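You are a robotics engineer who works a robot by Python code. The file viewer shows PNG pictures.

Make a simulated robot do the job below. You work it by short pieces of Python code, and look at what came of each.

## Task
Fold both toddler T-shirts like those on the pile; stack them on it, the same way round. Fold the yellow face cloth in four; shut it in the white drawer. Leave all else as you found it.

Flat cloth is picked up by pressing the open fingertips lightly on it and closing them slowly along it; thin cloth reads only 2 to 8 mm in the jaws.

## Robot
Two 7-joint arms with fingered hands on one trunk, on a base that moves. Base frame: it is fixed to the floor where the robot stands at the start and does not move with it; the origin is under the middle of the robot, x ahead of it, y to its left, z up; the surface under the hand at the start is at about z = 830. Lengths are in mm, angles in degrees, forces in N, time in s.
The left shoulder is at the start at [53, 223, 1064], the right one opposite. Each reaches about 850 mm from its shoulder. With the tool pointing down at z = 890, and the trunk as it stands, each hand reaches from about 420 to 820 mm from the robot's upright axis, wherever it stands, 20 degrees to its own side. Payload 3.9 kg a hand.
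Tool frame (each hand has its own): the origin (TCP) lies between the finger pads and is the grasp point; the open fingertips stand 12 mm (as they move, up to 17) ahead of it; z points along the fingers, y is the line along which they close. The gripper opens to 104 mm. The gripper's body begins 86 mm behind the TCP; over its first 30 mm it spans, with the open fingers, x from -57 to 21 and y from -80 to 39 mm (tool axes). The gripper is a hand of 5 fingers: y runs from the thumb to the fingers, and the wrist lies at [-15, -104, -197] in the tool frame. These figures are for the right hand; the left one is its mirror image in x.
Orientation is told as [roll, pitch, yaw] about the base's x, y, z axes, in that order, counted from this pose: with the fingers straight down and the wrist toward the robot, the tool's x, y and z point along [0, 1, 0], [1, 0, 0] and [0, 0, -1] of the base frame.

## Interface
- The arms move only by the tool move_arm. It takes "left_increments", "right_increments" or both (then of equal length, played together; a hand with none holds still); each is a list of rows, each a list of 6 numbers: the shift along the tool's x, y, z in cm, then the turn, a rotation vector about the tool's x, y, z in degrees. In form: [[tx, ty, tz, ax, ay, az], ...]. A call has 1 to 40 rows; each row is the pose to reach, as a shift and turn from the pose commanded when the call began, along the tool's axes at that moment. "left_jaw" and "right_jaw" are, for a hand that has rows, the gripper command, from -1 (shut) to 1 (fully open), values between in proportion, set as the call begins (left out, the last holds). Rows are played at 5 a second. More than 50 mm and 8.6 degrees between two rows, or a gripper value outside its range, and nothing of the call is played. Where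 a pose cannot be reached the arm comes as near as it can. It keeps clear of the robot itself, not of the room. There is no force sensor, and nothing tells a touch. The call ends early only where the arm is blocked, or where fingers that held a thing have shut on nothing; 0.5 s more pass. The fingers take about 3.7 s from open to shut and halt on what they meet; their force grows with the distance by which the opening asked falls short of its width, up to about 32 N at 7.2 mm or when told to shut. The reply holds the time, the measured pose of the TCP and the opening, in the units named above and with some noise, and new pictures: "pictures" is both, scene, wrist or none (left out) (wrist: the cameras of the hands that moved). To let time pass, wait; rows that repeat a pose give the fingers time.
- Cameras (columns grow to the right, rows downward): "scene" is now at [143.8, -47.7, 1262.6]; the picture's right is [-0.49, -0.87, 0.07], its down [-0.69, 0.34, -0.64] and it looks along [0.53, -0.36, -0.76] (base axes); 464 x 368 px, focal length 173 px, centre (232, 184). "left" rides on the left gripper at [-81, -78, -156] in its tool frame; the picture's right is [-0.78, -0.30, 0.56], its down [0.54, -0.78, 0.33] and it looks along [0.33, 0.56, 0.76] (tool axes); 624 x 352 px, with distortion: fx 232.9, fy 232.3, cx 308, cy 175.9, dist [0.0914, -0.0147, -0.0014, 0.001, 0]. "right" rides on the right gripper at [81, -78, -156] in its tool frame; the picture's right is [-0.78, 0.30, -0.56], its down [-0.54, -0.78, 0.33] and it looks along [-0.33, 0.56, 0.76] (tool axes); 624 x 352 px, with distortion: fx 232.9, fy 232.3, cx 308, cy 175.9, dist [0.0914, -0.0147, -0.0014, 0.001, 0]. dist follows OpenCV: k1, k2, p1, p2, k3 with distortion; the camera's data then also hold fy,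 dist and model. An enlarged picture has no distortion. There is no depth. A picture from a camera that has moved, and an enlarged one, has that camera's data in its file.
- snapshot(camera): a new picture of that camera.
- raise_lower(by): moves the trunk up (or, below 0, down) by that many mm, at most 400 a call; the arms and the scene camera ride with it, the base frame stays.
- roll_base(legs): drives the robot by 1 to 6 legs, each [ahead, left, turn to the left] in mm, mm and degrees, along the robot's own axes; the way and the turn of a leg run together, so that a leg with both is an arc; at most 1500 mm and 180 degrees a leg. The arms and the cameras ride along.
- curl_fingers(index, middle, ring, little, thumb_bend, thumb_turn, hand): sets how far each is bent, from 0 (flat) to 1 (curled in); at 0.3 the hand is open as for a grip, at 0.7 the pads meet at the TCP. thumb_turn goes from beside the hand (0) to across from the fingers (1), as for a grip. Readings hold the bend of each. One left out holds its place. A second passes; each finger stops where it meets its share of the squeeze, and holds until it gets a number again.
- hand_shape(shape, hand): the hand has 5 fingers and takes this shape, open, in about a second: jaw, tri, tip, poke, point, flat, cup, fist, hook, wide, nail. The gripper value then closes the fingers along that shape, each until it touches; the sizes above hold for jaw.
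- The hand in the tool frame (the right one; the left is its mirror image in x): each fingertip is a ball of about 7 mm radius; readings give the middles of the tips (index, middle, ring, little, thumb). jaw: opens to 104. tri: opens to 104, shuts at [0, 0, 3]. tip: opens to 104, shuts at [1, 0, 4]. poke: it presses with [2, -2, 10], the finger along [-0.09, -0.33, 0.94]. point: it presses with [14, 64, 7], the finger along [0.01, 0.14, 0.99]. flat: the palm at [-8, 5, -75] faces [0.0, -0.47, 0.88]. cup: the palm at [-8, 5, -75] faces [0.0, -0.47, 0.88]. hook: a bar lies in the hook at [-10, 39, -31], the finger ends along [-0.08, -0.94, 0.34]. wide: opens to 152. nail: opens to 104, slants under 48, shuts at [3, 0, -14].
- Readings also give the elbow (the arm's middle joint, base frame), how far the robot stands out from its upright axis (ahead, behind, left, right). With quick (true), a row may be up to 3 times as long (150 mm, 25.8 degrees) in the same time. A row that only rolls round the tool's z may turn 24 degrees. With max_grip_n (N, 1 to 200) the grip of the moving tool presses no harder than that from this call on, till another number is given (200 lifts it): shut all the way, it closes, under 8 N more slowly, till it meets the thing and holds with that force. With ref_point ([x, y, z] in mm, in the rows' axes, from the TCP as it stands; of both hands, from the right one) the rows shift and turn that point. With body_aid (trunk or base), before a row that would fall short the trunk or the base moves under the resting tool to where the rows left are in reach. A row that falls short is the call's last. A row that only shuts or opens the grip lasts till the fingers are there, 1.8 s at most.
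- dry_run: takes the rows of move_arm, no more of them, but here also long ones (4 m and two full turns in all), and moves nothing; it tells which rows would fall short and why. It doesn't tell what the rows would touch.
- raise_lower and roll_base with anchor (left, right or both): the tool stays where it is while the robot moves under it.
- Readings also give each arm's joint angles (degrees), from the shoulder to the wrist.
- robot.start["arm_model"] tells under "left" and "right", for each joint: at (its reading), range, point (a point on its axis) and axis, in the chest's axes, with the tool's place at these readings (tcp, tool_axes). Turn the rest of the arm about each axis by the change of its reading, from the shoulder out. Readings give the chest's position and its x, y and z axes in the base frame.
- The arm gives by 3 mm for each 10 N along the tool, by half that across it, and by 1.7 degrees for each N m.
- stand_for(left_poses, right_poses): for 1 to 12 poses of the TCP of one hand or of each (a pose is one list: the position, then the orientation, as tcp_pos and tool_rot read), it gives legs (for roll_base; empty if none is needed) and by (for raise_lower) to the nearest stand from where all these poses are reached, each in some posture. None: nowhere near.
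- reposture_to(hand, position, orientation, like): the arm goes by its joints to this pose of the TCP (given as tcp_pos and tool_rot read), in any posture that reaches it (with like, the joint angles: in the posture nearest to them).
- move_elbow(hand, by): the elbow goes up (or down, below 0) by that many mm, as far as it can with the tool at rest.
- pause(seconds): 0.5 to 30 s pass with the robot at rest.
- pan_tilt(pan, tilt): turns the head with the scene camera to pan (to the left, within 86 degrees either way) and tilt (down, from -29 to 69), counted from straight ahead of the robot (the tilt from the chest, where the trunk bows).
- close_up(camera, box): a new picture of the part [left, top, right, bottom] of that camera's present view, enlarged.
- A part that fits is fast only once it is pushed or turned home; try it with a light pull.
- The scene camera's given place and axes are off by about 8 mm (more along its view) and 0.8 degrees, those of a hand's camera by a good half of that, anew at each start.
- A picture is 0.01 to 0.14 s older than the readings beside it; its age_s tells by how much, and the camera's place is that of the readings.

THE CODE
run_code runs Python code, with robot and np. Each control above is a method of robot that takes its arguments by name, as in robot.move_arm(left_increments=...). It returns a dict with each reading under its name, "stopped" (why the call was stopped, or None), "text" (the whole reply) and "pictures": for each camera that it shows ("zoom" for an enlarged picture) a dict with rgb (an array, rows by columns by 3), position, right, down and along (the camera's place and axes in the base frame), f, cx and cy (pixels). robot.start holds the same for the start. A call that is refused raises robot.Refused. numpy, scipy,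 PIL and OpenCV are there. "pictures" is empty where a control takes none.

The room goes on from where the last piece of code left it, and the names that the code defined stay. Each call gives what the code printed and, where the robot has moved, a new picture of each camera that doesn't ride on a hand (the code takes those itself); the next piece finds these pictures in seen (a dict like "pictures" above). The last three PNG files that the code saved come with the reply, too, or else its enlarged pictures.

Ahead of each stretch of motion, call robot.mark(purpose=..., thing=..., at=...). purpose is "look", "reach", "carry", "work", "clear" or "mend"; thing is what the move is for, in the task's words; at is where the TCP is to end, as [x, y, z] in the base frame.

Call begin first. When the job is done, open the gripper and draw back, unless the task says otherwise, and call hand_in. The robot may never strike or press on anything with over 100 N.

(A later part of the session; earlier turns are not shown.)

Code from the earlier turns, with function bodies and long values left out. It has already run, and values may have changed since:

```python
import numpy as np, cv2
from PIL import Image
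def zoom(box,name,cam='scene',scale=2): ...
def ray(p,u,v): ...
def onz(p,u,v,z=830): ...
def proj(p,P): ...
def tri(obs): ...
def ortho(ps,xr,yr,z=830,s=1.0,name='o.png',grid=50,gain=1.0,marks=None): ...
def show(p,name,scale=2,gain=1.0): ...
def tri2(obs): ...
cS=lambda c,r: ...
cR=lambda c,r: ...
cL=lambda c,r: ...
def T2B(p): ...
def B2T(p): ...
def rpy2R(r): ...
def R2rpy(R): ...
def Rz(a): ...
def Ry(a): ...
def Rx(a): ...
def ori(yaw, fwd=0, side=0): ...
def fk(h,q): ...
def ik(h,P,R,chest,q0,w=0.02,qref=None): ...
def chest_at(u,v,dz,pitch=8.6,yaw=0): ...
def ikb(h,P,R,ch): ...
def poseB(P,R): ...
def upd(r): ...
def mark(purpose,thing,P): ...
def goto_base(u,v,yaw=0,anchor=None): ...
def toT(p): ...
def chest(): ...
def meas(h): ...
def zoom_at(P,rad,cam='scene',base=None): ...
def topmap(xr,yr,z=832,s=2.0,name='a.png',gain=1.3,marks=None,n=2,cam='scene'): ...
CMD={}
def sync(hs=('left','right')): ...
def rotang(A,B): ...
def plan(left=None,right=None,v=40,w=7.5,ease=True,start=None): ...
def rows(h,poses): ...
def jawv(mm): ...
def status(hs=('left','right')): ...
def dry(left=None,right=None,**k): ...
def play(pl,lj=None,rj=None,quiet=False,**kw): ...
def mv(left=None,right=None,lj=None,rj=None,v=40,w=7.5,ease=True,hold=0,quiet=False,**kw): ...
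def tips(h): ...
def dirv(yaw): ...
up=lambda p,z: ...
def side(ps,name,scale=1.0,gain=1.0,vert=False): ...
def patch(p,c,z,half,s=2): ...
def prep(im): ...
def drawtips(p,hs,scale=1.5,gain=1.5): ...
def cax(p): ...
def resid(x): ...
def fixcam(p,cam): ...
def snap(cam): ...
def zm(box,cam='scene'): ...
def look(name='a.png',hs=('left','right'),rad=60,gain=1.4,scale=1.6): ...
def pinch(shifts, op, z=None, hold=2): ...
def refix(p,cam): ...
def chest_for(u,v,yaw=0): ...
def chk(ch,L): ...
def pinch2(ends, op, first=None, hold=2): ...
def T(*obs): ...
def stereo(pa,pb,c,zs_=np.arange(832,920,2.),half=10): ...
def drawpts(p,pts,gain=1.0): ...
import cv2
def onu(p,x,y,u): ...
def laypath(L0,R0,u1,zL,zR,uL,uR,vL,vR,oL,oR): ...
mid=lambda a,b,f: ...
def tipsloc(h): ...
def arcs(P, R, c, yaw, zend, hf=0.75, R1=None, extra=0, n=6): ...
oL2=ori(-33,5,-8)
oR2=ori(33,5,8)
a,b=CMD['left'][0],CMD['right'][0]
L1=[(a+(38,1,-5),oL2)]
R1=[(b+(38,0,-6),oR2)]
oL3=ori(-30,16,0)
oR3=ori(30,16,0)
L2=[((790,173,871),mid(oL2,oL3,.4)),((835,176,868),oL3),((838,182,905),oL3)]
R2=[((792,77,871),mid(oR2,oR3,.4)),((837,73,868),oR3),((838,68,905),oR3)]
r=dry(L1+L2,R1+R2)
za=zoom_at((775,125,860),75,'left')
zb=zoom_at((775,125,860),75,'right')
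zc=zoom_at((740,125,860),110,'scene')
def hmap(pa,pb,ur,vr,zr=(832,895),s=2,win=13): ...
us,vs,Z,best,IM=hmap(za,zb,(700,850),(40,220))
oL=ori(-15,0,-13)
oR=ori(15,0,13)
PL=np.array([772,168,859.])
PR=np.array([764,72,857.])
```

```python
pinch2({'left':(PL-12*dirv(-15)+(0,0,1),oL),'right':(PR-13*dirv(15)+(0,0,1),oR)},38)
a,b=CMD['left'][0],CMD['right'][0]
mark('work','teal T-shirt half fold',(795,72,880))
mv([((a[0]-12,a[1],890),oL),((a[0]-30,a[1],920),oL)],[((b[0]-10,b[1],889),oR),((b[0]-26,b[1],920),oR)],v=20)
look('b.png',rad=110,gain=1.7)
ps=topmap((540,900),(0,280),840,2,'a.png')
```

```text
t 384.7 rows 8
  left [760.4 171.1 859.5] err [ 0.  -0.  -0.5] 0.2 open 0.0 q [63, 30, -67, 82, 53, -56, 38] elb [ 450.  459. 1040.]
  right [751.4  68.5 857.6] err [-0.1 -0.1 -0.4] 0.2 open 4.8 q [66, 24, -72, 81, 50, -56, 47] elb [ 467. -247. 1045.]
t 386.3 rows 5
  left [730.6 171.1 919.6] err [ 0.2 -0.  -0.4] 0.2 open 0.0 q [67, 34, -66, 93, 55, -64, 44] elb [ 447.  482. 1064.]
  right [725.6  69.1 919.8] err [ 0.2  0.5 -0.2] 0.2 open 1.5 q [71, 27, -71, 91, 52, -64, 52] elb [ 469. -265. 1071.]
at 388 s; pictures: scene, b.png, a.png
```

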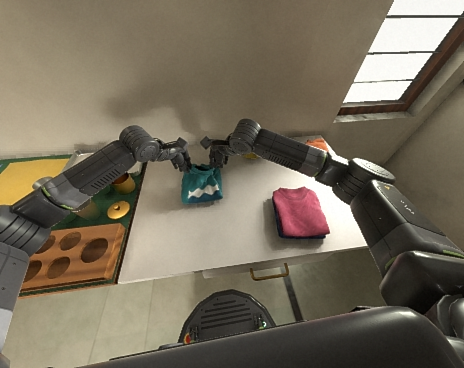

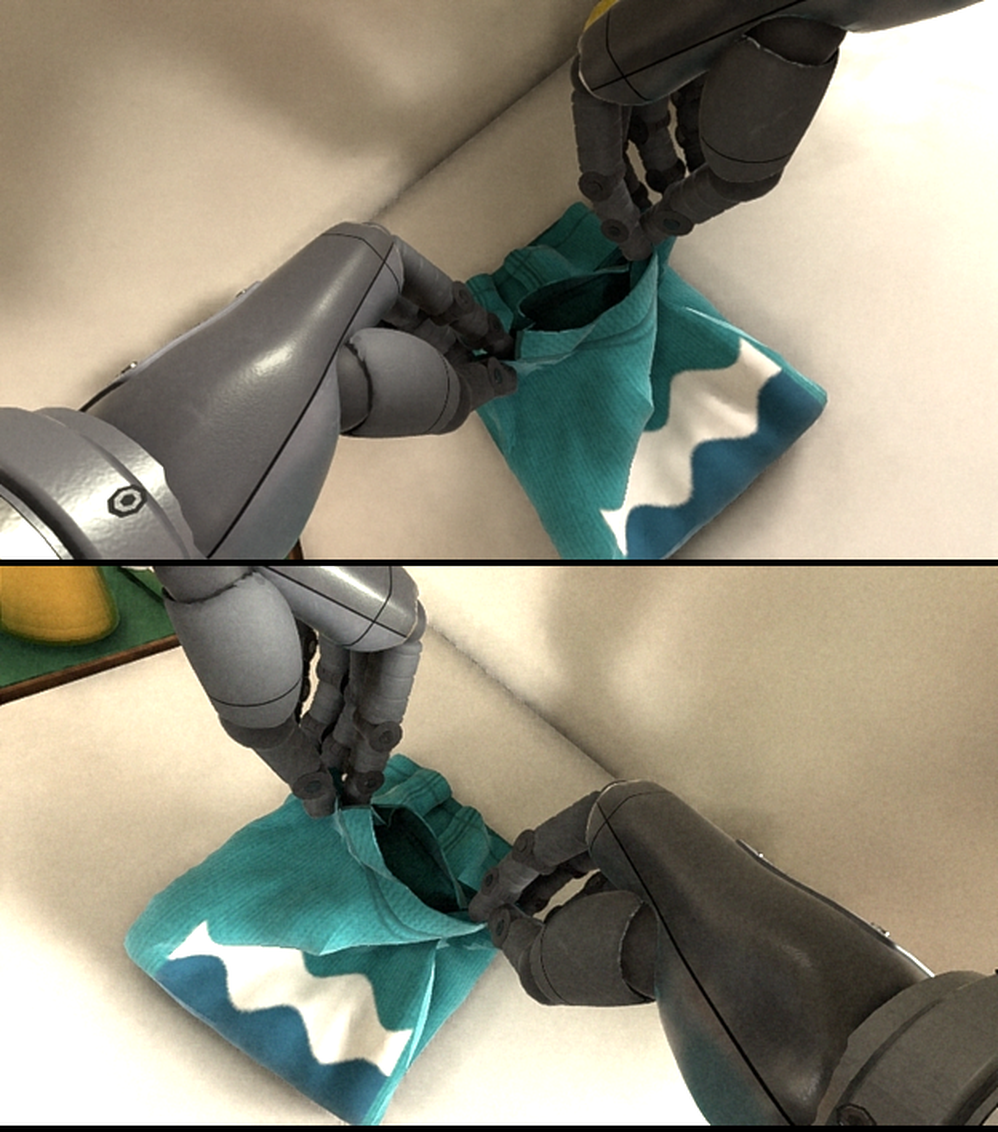

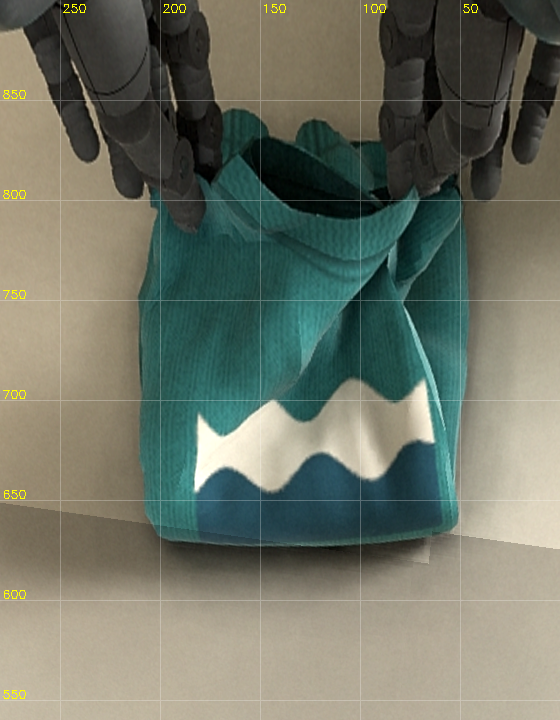

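```python
path=[(700,962),(685,990),(735,980),(780,930),(797,880)]
oL2=ori(-20,-5,-11);oR2=ori(20,-5,11)
Lw=[((u,174,z),mid(oL,oL2,(i+1)/5)) for i,(u,z) in enumerate(path)]
Rw=[((u-4-i,72,z-(4 if i<4 else 0)),mid(oR,oR2,(i+1)/5)) for i,(u,z) in enumerate(path)]
r=dry(Lw,Rw);print(r['text'][:60])
if 'every row' in r['text']:
    mv(Lw,Rw,v=22)
look('b.png',rad=130,gain=1.7)
ps=topmap((540,900),(0,280),840,2,'a.png')
```

```text
dry 8 every row is in reach
left fingertips at the last pose, as now bent (base frame): [[813.0, -84.0, 876.0], [821.0, -66.0, 873.0], [829.0, -52.0, 874.0], [841.0, -40.0, 883.0], [806.0, -71.0, 877.0]]
right fingertips at the last pose, as now bent (base frame): [[781.0, -160.0, 877.0], [784.0, -177.0, 872.0], [778.0, -195.0, 874.0], [782.0, -212.0, 883.0], [781.0, -169.0, 882.0]]
every row is in reach
left fingertips at the last pose, as n
t 391.0 rows 13
  left [797.3 173.7 880. ] err [ 0.3 -0.3  0. ] 0.2 open 0.0 q [71, 22, -66, 65, 65, -61, 22] elb [ 479.  422. 1067.]
  right [789.5  71.9 879.8] err [ 0.5 -0.1 -0.2] 0.2 open 1.5 q [72, 16, -70, 64, 62, -60, 29] elb [ 491. -204. 1071.]
at 391 s; pictures: scene, b.png, a.png
```

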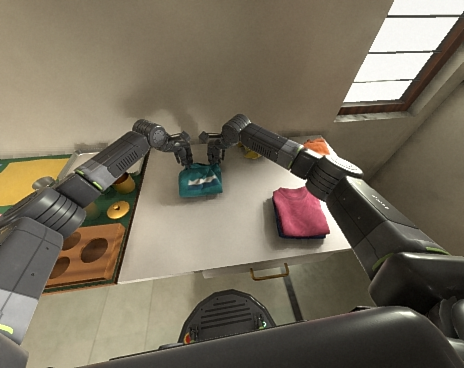

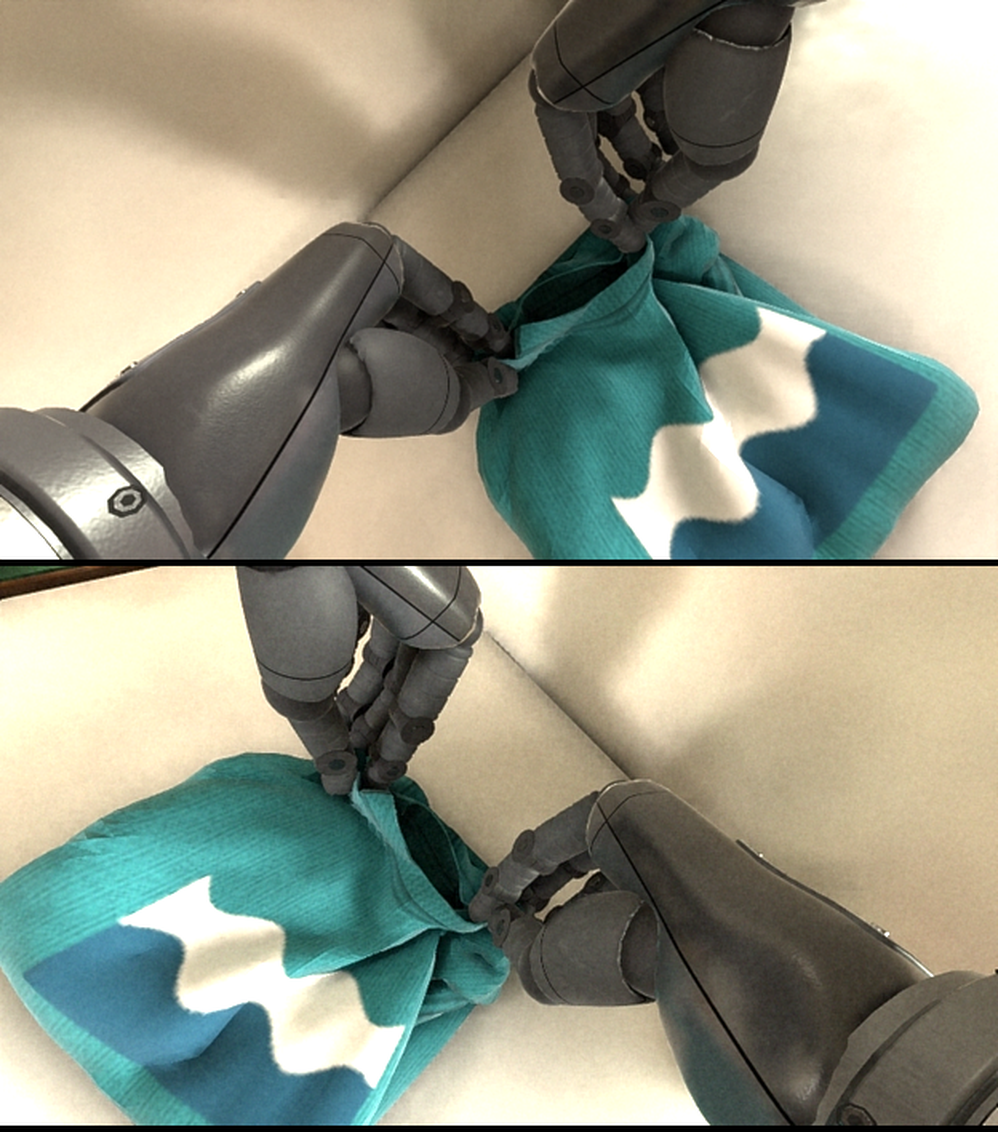

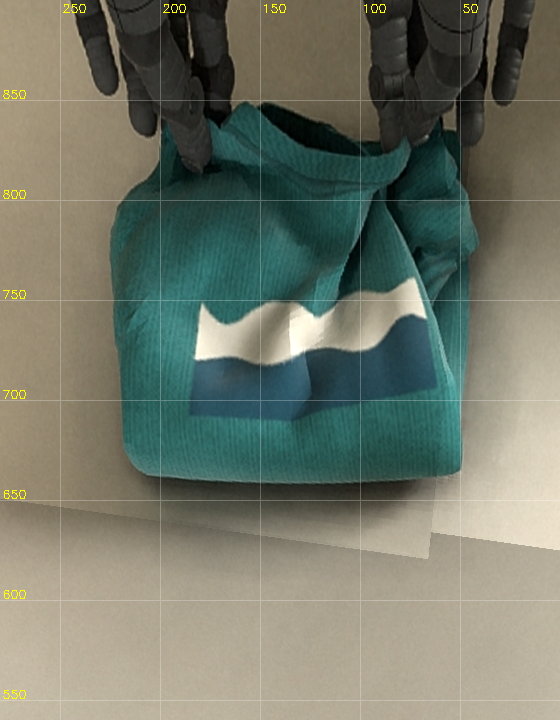

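```python
oL3=ori(-20,8,-8);oR3=ori(20,8,8)
L1=[((812,174,868),oL2)];R1=[((806,68,868),oR2)]
L2=[((835,172,865),mid(oL2,oL3,.4)),((885,170,858),oL3),((885,176,905),oL3)]
R2=[((832,70,865),mid(oR2,oR3,.4)),((882,72,858),oR3),((882,66,905),oR3)]
r=dry(L1+L2,R1+R2);print(r['text'][:200])
if 'every row' in r['text']:
    mv(L1,R1,v=10,quiet=True)
    mark('clear','teal T-shirt',R2[-1][0])
    play({'left':[CMD['left']]*3,'right':[CMD['right']]*3},lj=30,rj=30,quiet=True)
    mv(L2,R2,v=16)
za=zoom_at((775,125,860),120,'left');zb=zoom_at((775,125,860),120,'right');zc=zoom_at((750,125,860),110,'scene')
side([za,zb],'b.png',1.6,1.6,True);show(zc,'c.png',2,1.7)
ps=topmap((540,900),(0,280),845,2,'a.png')
```

```text
dry 5 every row is in reach
left fingertips at the last pose, as now bent (base frame): [[898.0, -109.0, 902.0], [906.0, -90.0, 899.0], [915.0, -77.0, 901.0], [925.0, -64.0, 911.0], [891.0, -96.0, 900.0]]
right fingertips at the last pose, as now bent (base frame): [[868.0, -194.0, 904.0], [873.0, -211.0, 900.0], [866.0, -229.0, 901.0], [868.0, -246.0, 911.0], [867.0, -203.0, 908.0]]
every row is in reach
left fingertips at the last pose, as now bent (base frame): [[898.0, -109.0, 902.0], [906.0, -90.0, 899.0], [915.0, -77.0, 901.0], [925.0, -64.0, 911.0], [891.0, -96.0, 900.0]]
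r
t 396.5 rows 9
  left [885.1 176.  904.1] err [ 0.1  0.  -0.9] 0.2 open 30.0 q [73, 14, -62, 46, 64, -47, 7] elb [ 495.  378. 1079.]
  right [882.4  65.8 904.5] err [ 0.4 -0.2 -0.5] 0.1 open 29.1 q [76, 8, -69, 43, 63, -45, 15] elb [ 504. -161. 1090.]
at 397 s; pictures: scene, b.png, c.png, a.png
```

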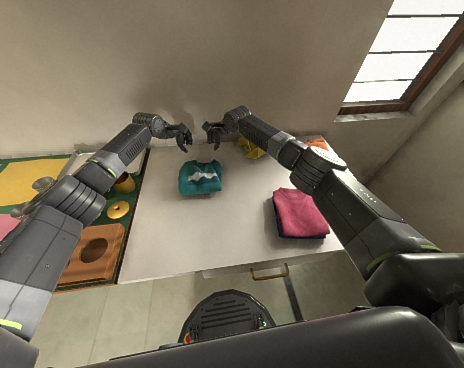

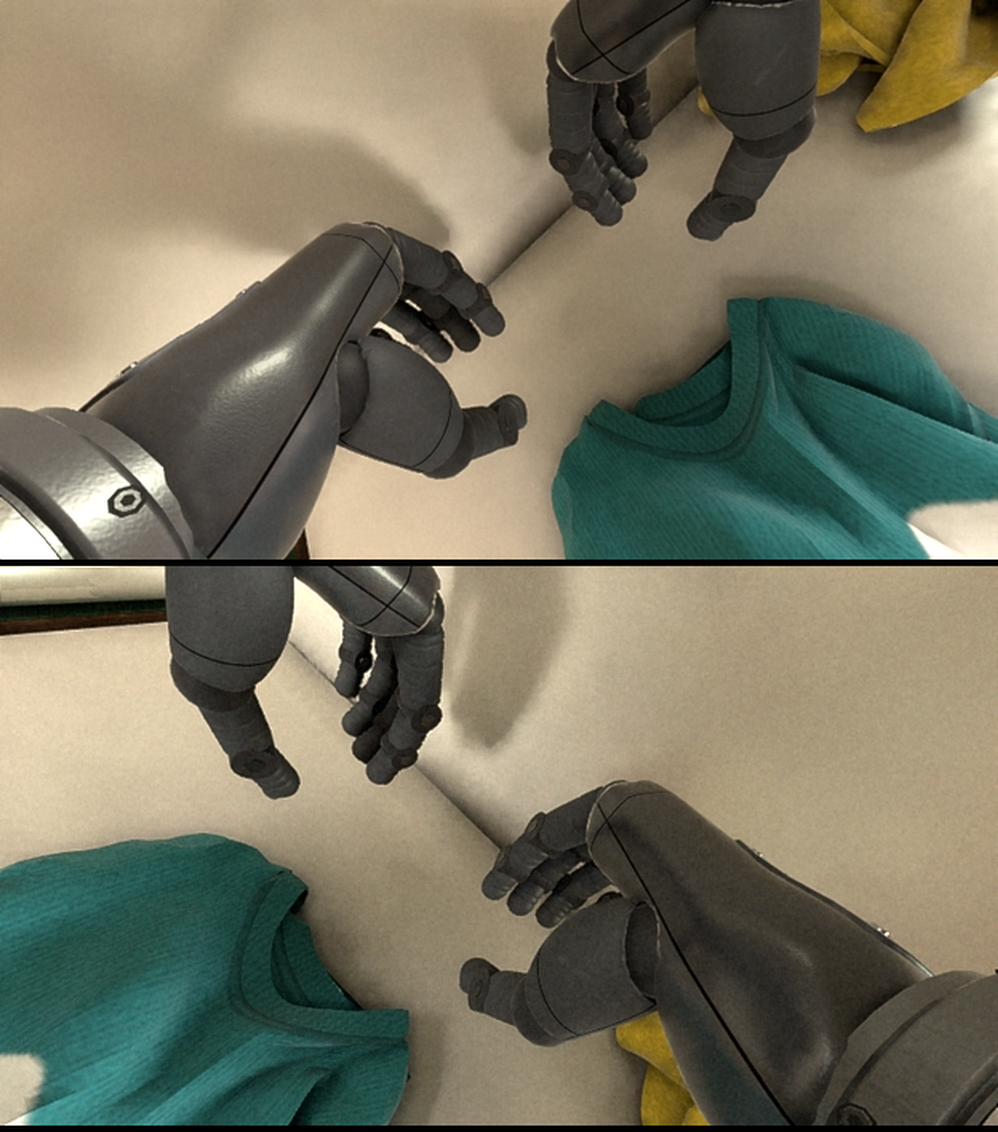

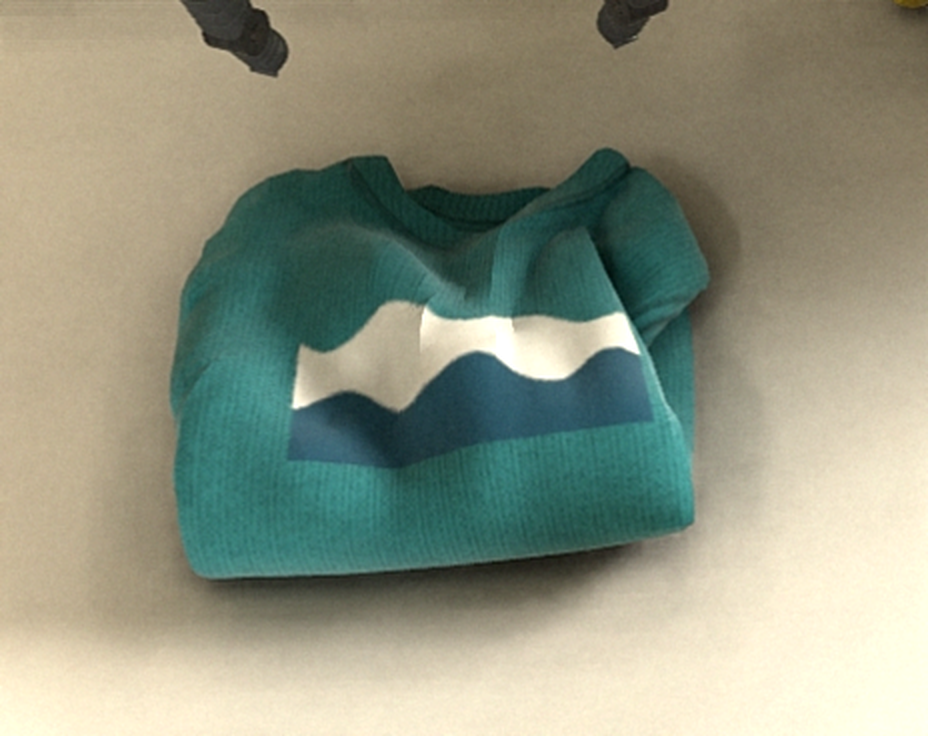

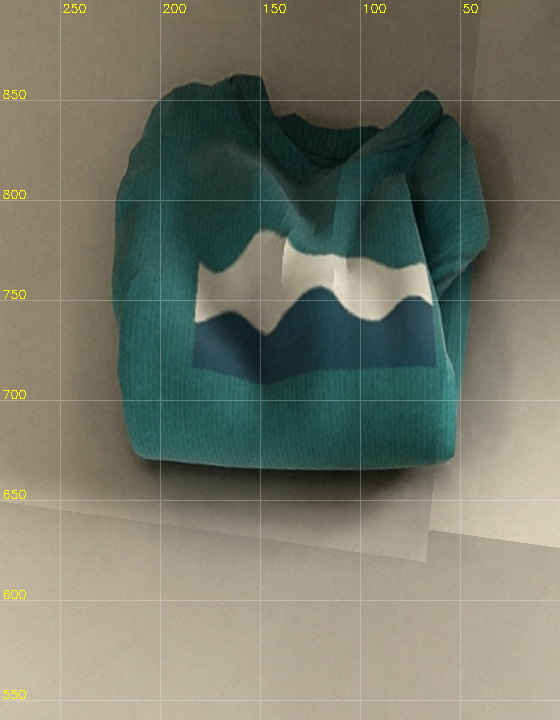

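```python
def htab(pa,pb,ur,vr,zr=(832,900),step=15,thr=.4):
    us,vs,Z,best,IM=hmap(pa,pb,ur,vr,zr,s=1.5,win=16);k=int(step*1.5)
    print('   ',' '.join('%3d'%x for x in vs[k//2::k]))
    for i in range(k//2,len(us),k): print(int(us[i]),' '.join('%3d'%(z-832) if b>thr else '  .' for z,b in zip(Z[i,k//2::k],best[i,k//2::k])))
htab(za,zb,(650,880),(20,240))
htab(za,zc,(650,880),(20,240))
htab(zb,zc,(650,880),(20,240))
za2=zoom_at((720,125,860),140,'left');zb2=zoom_at((720,125,860),140,'right');side([za2,zb2],'b.png',1.6,1.6,True)
```

```text
232 218 203 188 174 159 144 130 115 100  86  71  56  42  27
872   .  19  37  65   0   0   .   .   .   .   .  67  67  40  15
858   .   0  10  20  67  21  17   .   .   4   7  67  67   0  10
843   .  12  21  23  26  28  18  17  13   5  25  24  23   4   0
828   .   .  22  30  27  27  26  26  27  21  22  22  22   9   0
814   .   .   .   .   .   .  25  22  20  21  24  20   .   .   .
799   .   .   .   .   .   .   .  25  24  28  26  29   .   .   .
784   .   .   .   .   .   .  45  33  37  29  35  35   .   .   .
770   .   .   .   .   .   .   .  37  40  29   .   .   .   .   .
755   .   .   .   .   .   .   .   .   .   .   .   .   .   .   .
740   .   .   .   .   .   .   .   .   .   .   .   .   .   .   .
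726   .   .   .   .   .   .   .   .   .   .   .   .   .   .   .
711   .   .   .   .   .   .   .   .   .   .   .   .   .   .   .
696   .   .   .   .   .   .   .   .   .   .   .   .   .   .   .
682   .   .   .   .   .   .   .   .   .   .   .   .   .   .   .
667   .   .   .   .   .   .   .   .   .   .   .   .   .   .   .
652   .   .   .   .   .   .   .   .   .   .   .   .   .   .   .
    232 218 203 188 174 159 144 130 115 100  86  71  56  42  27
872   .   .   .   .  67  14   .   .   .   .   .   .   .   .   .
858   .   .  16  20  63  18  17   7   .   7   2  65  62   2   3
843   .  10  20  22  18  20  10  11  10  14  16  21  20  12   0
828   .   .  19  25  23  22  18   .  12   .   .  18  20  16   0
814   .   .   .   .   .   .  18  18  16  19   .  18   .   .   3
799   .   .   .   .   .   .  24  22  31  33  26  25   .   .   0
784   .   .   .   .   .   .  33  30  34  28  32  34   .   .   1
770   .   .   .   .   .  47   .  36  38  30  36  36  27   .  13
755   .   .   .   .   .   .   .   .   .  32  34  37   .  24   .
740   .   .   .   .   .   .   .   .  19  18  20   .   .   .   .
726   .   .   .   .   .   .   .   .  21  19  19   .   .   .   .
711   .   .   .   .   .   .   .   .   .   .   .   .   .   .   .
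696   .   .   .   .   .   .   .   .   .   .   .   .   .   .   .
682   .   .   .   .   .   .   .   .   .   .   .   .   .   .   .
667   .   .   .   .   .   .   .   .   .   .   .   .   .   .   .
652   .   .   .   .   .   .   .   .   .   .   .   .   .   .   .
    232 218 203 188 174 159 144 130 115 100  86  71  56  42  27
872   .   .   .   .   .   .   .   .   .   .   .  63   .   .   .
858   .   0  16  21  19  19  18  11   .   1  10  64  62   2   .
843   .   0  20  22  19   .  13  12  10  13  14  21  20   .   0
828   0   0  22  26   .  25   .   .   .   .  15  20  20   .   2
814  11  24  22  35   .   .  20  19  16  19   .  18   .   .   .
799  17  28  31  49   .   .  19  22  31  35  25  26   .   .   .
784   .  32  44  61   .   .  32  32  30  25  34  59  58   .   .
770   .   .   .   .   .   .   .  35  33  48  55   .   .   .   .
755   .   .   .   .   .   .  45  20   .   .   .   .   .   .   .
740   .   .   .   .   .  13  15  19   .   .   .   .   .   .   .
726   .   .   .   .   .  12  12  18   .   .   .   .   .   .   .
711   .   .   .   .   .   .   .   .   .   .   .   .   .   .   .
696   .   .   .   .   .   .   .   .   .   .   .   .   .   .   .
682   .   .   .   .   .   .   .   .   .   .   .   .   .   .   .
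667   .   .   .   .   .   .   .   .   .   .   .   .   .   .   .
652   .   .   .   .   .   .   .   .   .   .   .   .   .   .   .
at 397 s; pictures: b.png
```

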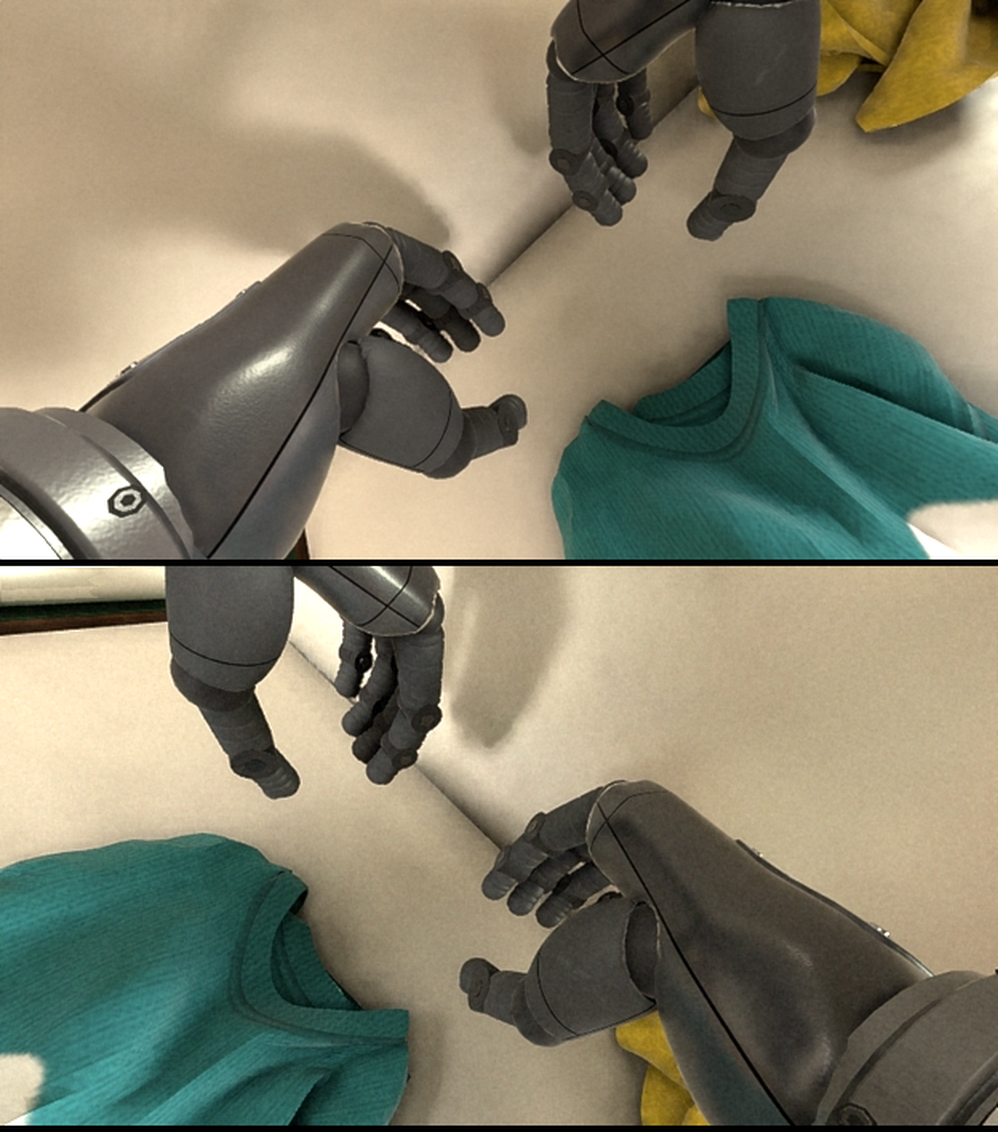

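```python
oL=ori(-15,-8,-9);oR=ori(15,-8,9)
PL=np.array([835,173,850.]);PR=np.array([831,77,850.])
oLe=ori(-15,-17,-9);oRe=ori(15,-17,9)
r=dry([(PL,oL),(PL-24*dirv(-15),oLe)],[(PR,oR),(PR-24*dirv(15),oRe)]);print(r['text'][:200])
if 'every row' in r['text']:
    mark('reach','folded teal T-shirt',PR)
    mv([(PL+(6,2,42),oL),(PL+(0,0,18),oL),(PL,oL)],[(PR+(6,-2,42),oR),(PR+(0,0,18),oR),(PR,oR)],lj=58,rj=58,v=16)
    print(tips('left').round(1),tips('right').round(1))
    look('b.png',rad=60,gain=1.7)
    ps=topmap((540,900),(0,280),845,2,'a.png')
```

```text
dry 5 every row is in reach
left fingertips at the last pose, as now bent (base frame): [[842.0, -90.0, 840.0], [851.0, -75.0, 838.0], [861.0, -62.0, 839.0], [874.0, -50.0, 848.0], [809.0, -62.0, 854.0]]
right fingertips at the last pose, as now bent (base frame): [[813.0, -170.0, 840.0], [811.0, -187.0, 838.0], [811.0, -204.0, 839.0], [816.0, -221.0, 847.0], [769.0, -174.0, 853.0]]
every row is in reach
left fingertips at the last pose, as now bent (base frame): [[842.0, -90.0, 840.0], [851.0, -75.0, 838.0], [861.0, -62.0, 839.0], [874.0, -50.0, 848.0], [809.0, -62.0, 854.0]]
ri
t 398.4 rows 7
  left [835.2 172.7 849.5] err [ 0.2 -0.3 -0.5] 0.2 open 57.3 q [72, 12, -66, 44, 64, -59, 17] elb [ 496.  364. 1072.]
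  right [831.9  77.  849.7] err [ 0.9  0.  -0.3] 0.2 open 57.6 q [75, 4, -70, 38, 63, -57, 21] elb [ 502. -133. 1081.]
[[868.2 157.7 841.8]
 [871.2 173.4 839.5]
 [877.6 190.5 840. ]
 [883.4 204.6 849.8]
 [798.9 181.7 851.8]] [[863.8  92.6 841.8]
 [868.   76.8 839.6]
 [873.7  60.8 840.4]
 [881.5  43.9 848.5]
 [796.3  67.4 851.4]]
at 399 s; pictures: scene, b.png, a.png
```

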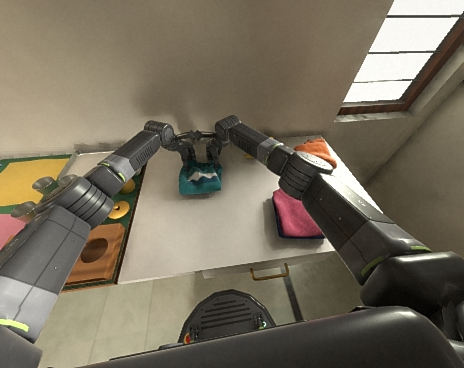

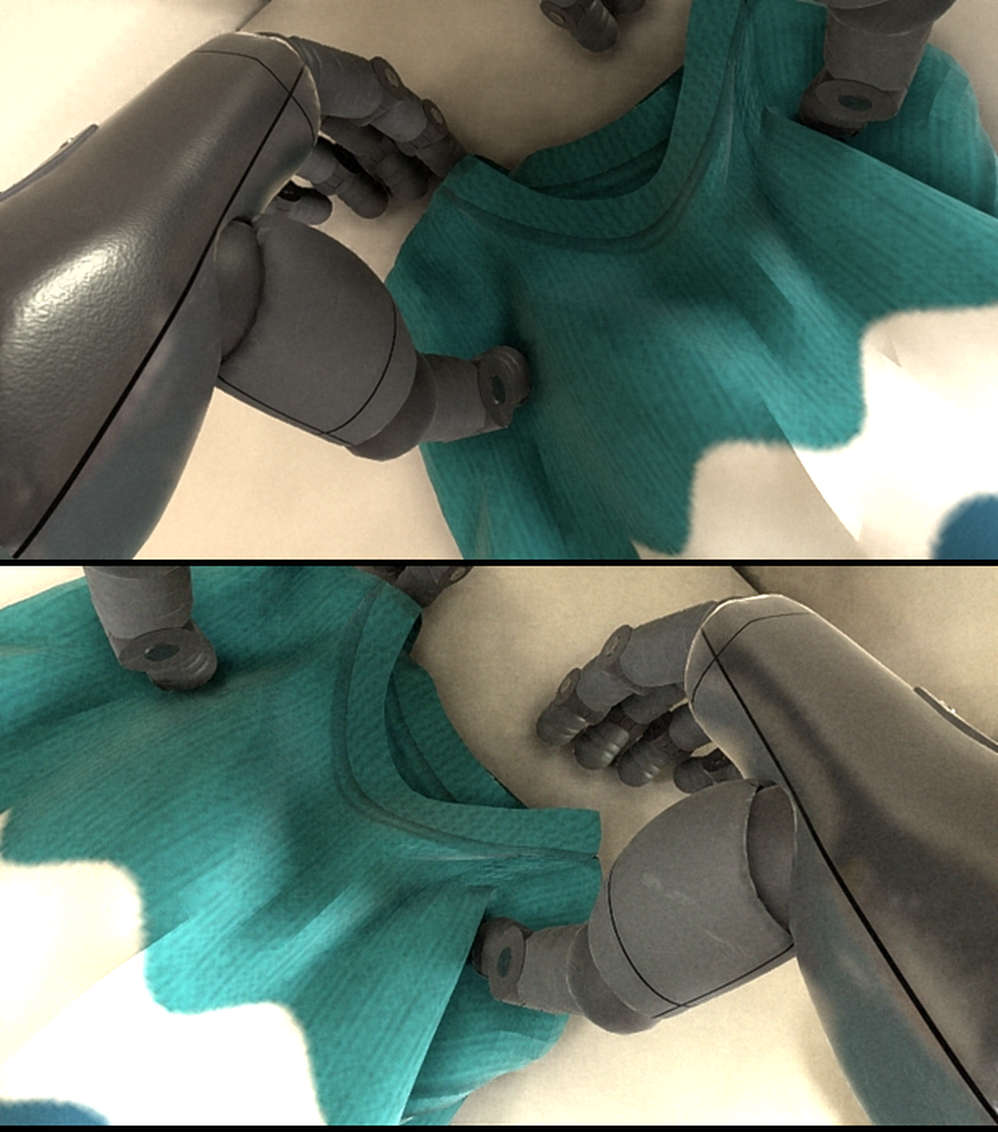

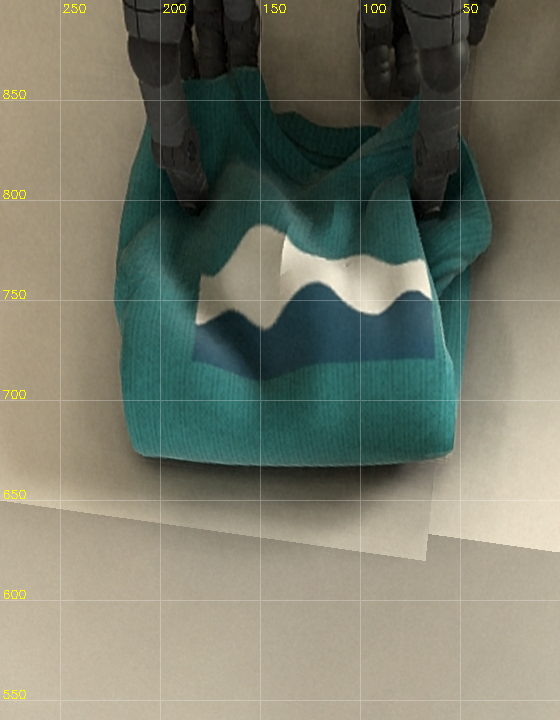

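```python
oL=ori(-15,-3,-9);oR=ori(15,-3,9)
PL=np.array([835,173,845.8]);PR=np.array([831,77,845.8])
mv([(PL,oL)],[(PR,oR)],hold=1)
print(tips('left')[[1,4]].round(1),tips('right')[[1,4]].round(1))
oLe=ori(-15,-14,-9);oRe=ori(15,-14,9)
pinch2({'left':(PL-26*dirv(-15)+(0,0,-.3),oLe),'right':(PR-26*dirv(15)+(0,0,-.3),oRe)},58)
print(tips('left')[[1,4]].round(1),tips('right')[[1,4]].round(1))
a,b=CMD['left'][0],CMD['right'][0]
mark('carry','folded teal T-shirt',b+(-40,0,90))
mv([(a+(-8,0,35),oLe),(a+(-40,0,90),ori(-17,-8,-9))],[(b+(-8,0,35),oRe),(b+(-40,0,90),ori(17,-8,9))],v=20)
look('b.png',rad=110,gain=1.7)
zc=zoom_at((750,125,880),130,'scene');show(zc,'c.png',2,1.7)
```

```text
t 399.4 rows 2
  left [835.1 173.4 846.9] err [0.1 0.4 1.1] 0.0 open 57.6 q [70, 16, -67, 52, 60, -54, 21] elb [ 487.  385. 1060.]
  right [831.4  77.3 846.6] err [0.4 0.3 0.8] 0.2 open 57.9 q [72, 8, -72, 47, 59, -53, 27] elb [ 497. -157. 1068.]
[[871.8 173.8 840. ]
 [798.8 182.3 845.9]] [[868.2  77.2 839.5]
 [794.3  68.2 845.8]]
t 402.3 rows 12
  left [810.1 179.2 846.7] err [ 0.2 -0.5  1.2] 0.3 open 0.0 q [72, 13, -67, 46, 64, -65, 18] elb [ 495.  370. 1072.]
  right [806.   70.4 846. ] err [0.1 0.2 0.5] 0.2 open 0.0 q [74, 5, -70, 41, 64, -64, 23] elb [ 502. -141. 1079.]
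[[814.8 187.8 840.5]
 [797.4 181.5 846.7]] [[811.3  61.5 838.7]
 [791.5  68.4 845.6]]
t 404.4 rows 6
  left [770.  179.9 935.1] err [ 0.1  0.1 -0.4] 0.2 open 0.0 q [75, 26, -66, 75, 64, -71, 31] elb [ 480.  440. 1091.]
  right [766.4  70.  935.1] err [ 0.5 -0.3 -0.4] 0.1 open 0.0 q [78, 18, -71, 72, 62, -70, 38] elb [ 497. -216. 1100.]
at 405 s; pictures: scene, b.png, c.png
```

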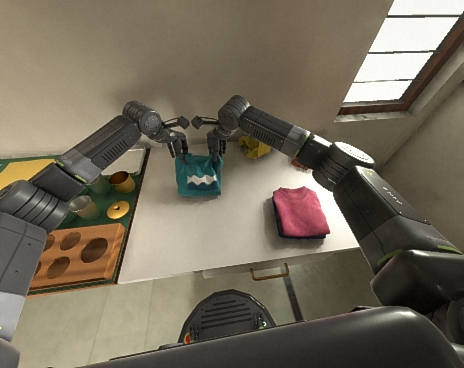

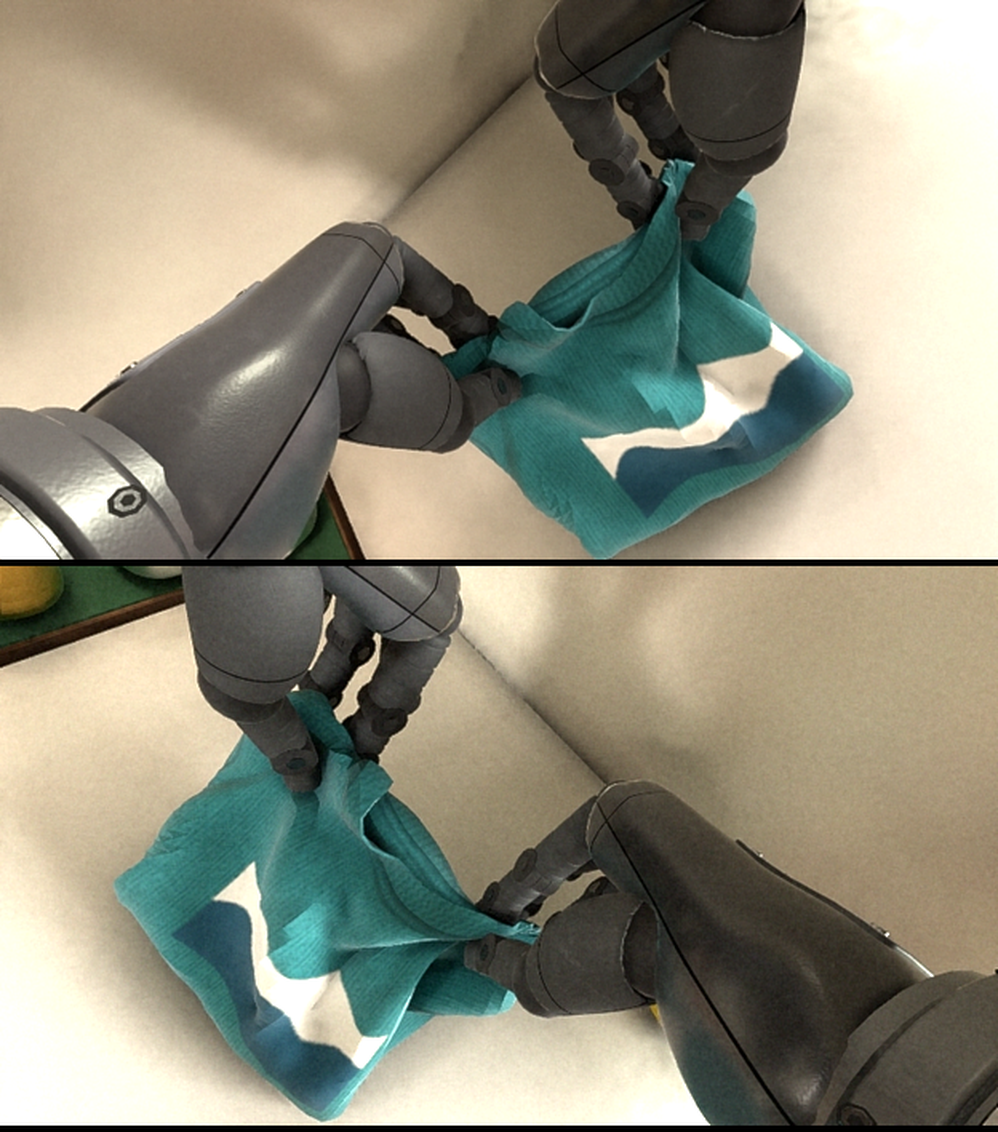

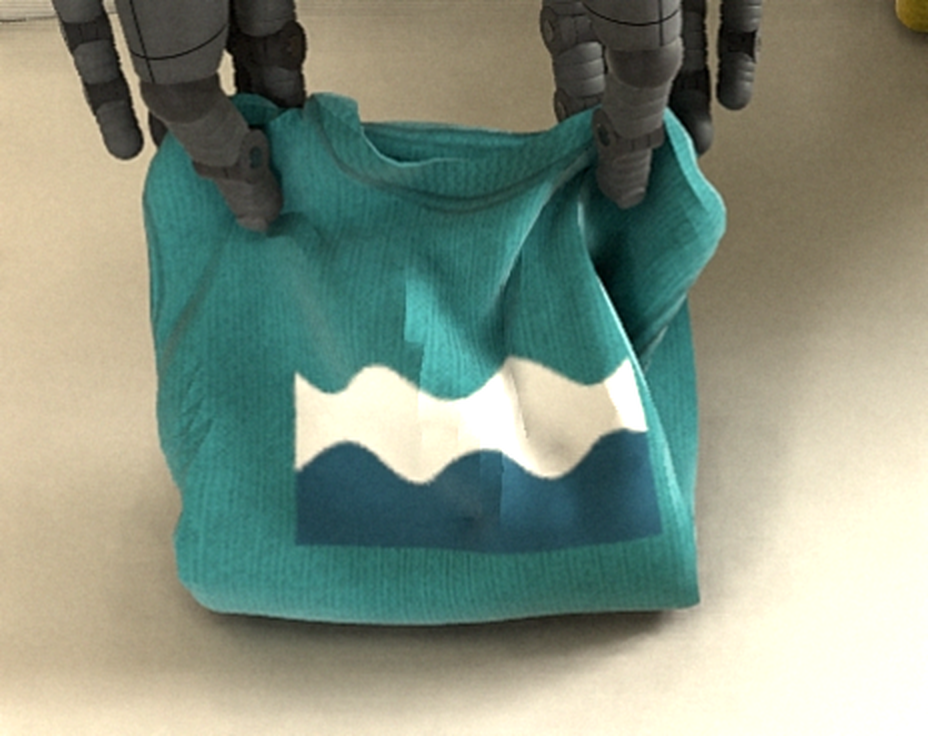

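```python
oLh=ori(-18,0,-9);oRh=ori(18,0,9)
mv([((725,180,985),ori(-18,-3,-9)),((690,180,1035),oLh)],[((721,70,985),ori(18,-3,9)),((686,70,1035),oRh)],v=22,hold=2)
look('b.png',rad=130,gain=1.7)
zc=zoom_at((720,125,930),160,'scene');show(zc,'c.png',2,1.7)
```

```text
t 406.8 rows 9
  left [ 690.7  180.5 1034. ] err [ 0.7  0.5 -1. ] 0.4 open 0.0 q [79, 37, -62, 103, 64, -79, 46] elb [ 456.  496. 1120.]
  right [ 686.1   70.1 1034.4] err [ 0.1  0.1 -0.6] 0.2 open 0.0 q [82, 28, -68, 101, 60, -80, 53] elb [ 483. -268. 1132.]
at 408 s; pictures: scene, b.png, c.png
```

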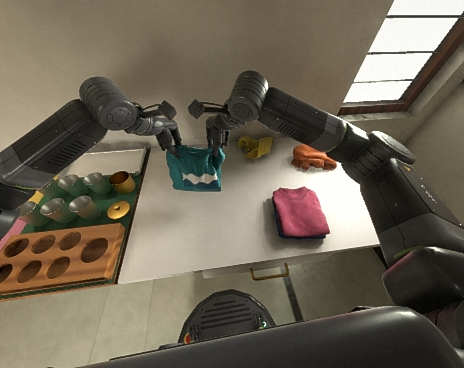

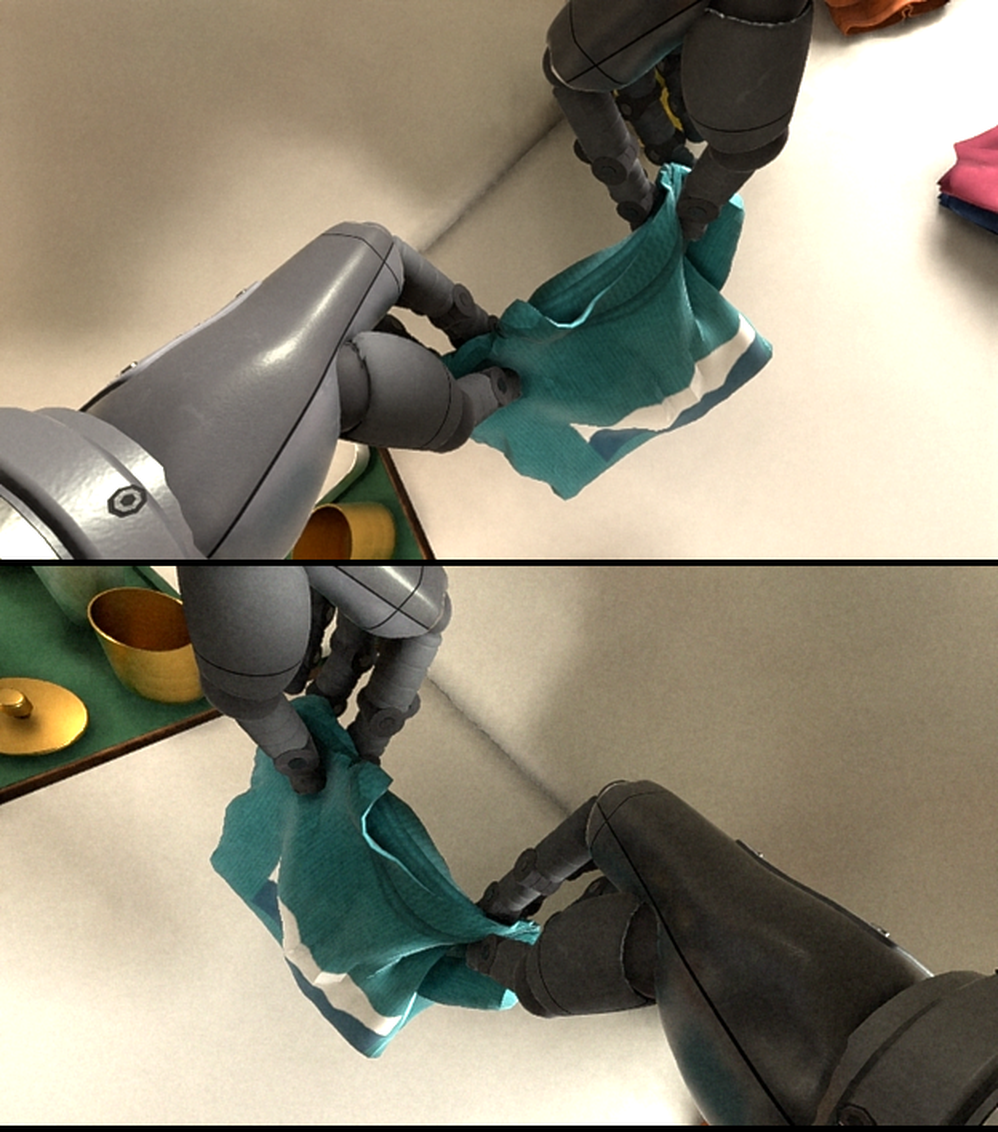

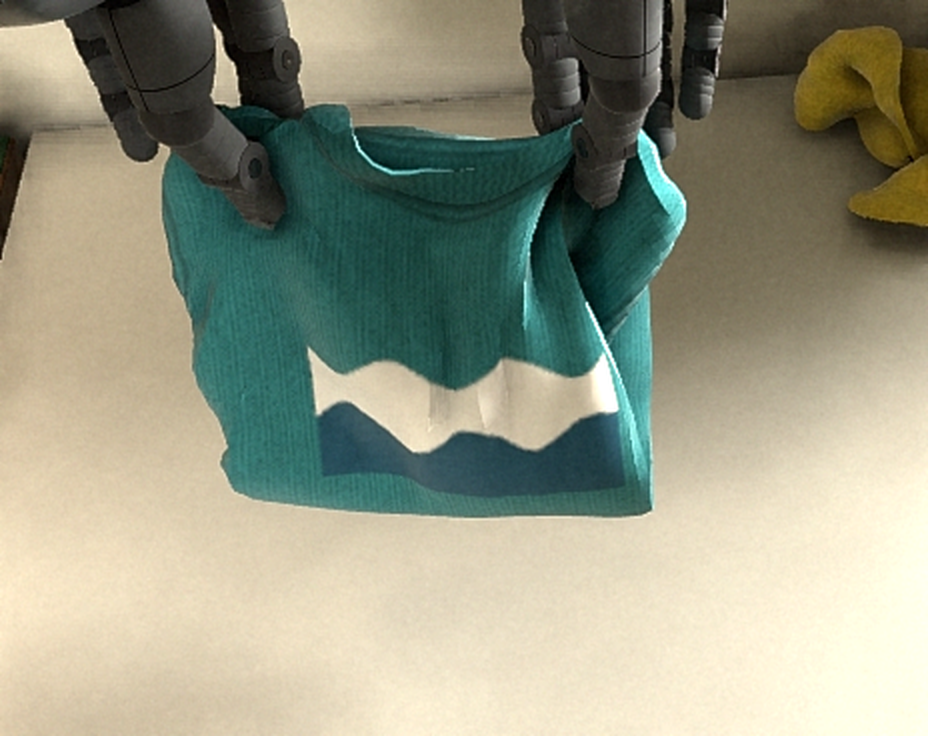

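```python
za=zoom_at((680,125,930),130,'left');zb=zoom_at((680,125,930),130,'right')
mark('carry','folded teal T-shirt',(470,-262,1035))
pp=topmap((400,700),(-350,-70),855,2.5,'c.png')
goto_base(118,-115);sync()
def pair(c,yaw,z,gap=110,y=18,fwd=0,sd=9,du=0):
    c=np.array([c[0],c[1],z],float);n=dirv(yaw+90);d=dirv(yaw)
    return (c+n*gap/2+d*du/2,ori(yaw-y,fwd,-sd)),(c-n*gap/2-d*du/2,ori(yaw+y,fwd,sd))
W=[pair((560,-160),-3,1040,du=4),pair((478,-208),-6,1035,y=24,du=4)]
r=dry([w[0] for w in W],[w[1] for w in W]);print(r['text'][:200])
if 'every row' in r['text']:
    mv([w[0] for w in W],[w[1] for w in W],v=25,hold=2)
za=zoom_at((490,-205,920),130,'left');zb=zoom_at((490,-205,920),130,'right');zc=zoom_at((500,-205,900),170,'scene')
side([za,zb],'b.png',1.6,1.4,True);show(zc,'a.png',2,1.3)
```

```text
base [ 116. -113.    0.] 0.1 None
dry 7 every row is in reach
left fingertips at the last pose, as now bent (base frame): [[416.0, -302.0, 1031.0], [425.0, -292.0, 1029.0], [438.0, -273.0, 1030.0], [452.0, -264.0, 1040.0], [409.0, -286.0, 1032.0]]
right fingertips at the last pose, as now bent (base frame): [[374.0, -384.0, 1031.0], [376.0, -397.0, 1029.0], [370.0, -419.0, 1029.0], [372.0, -435.0, 1041.0], [359.0, -391.0, 1031.0]]
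every row is in reach
left fingertips at the last pose, as now bent (base frame): [[416.0, -302.0, 1031.0], [425.0, -292.0, 1029.0], [438.0, -273.0, 1030.0], [452.0, -264.0, 1040.0], [409.0, -286.0, 1
t 418.8 rows 12
  left [ 486.6 -153.  1035.3] err [0.9 0.5 0.3] 0.3 open 0.0 q [80, 23, -66, 124, 60, -89, 66] elb [ 442.  221. 1116.]
  right [ 470.4 -262.  1035.1] err [0.1 0.5 0.1] 0.4 open 0.0 q [76, 61, -58, 140, 71, -81, 62] elb [ 308. -616. 1136.]
at 419 s; pictures: scene, c.png, b.png, a.png
```

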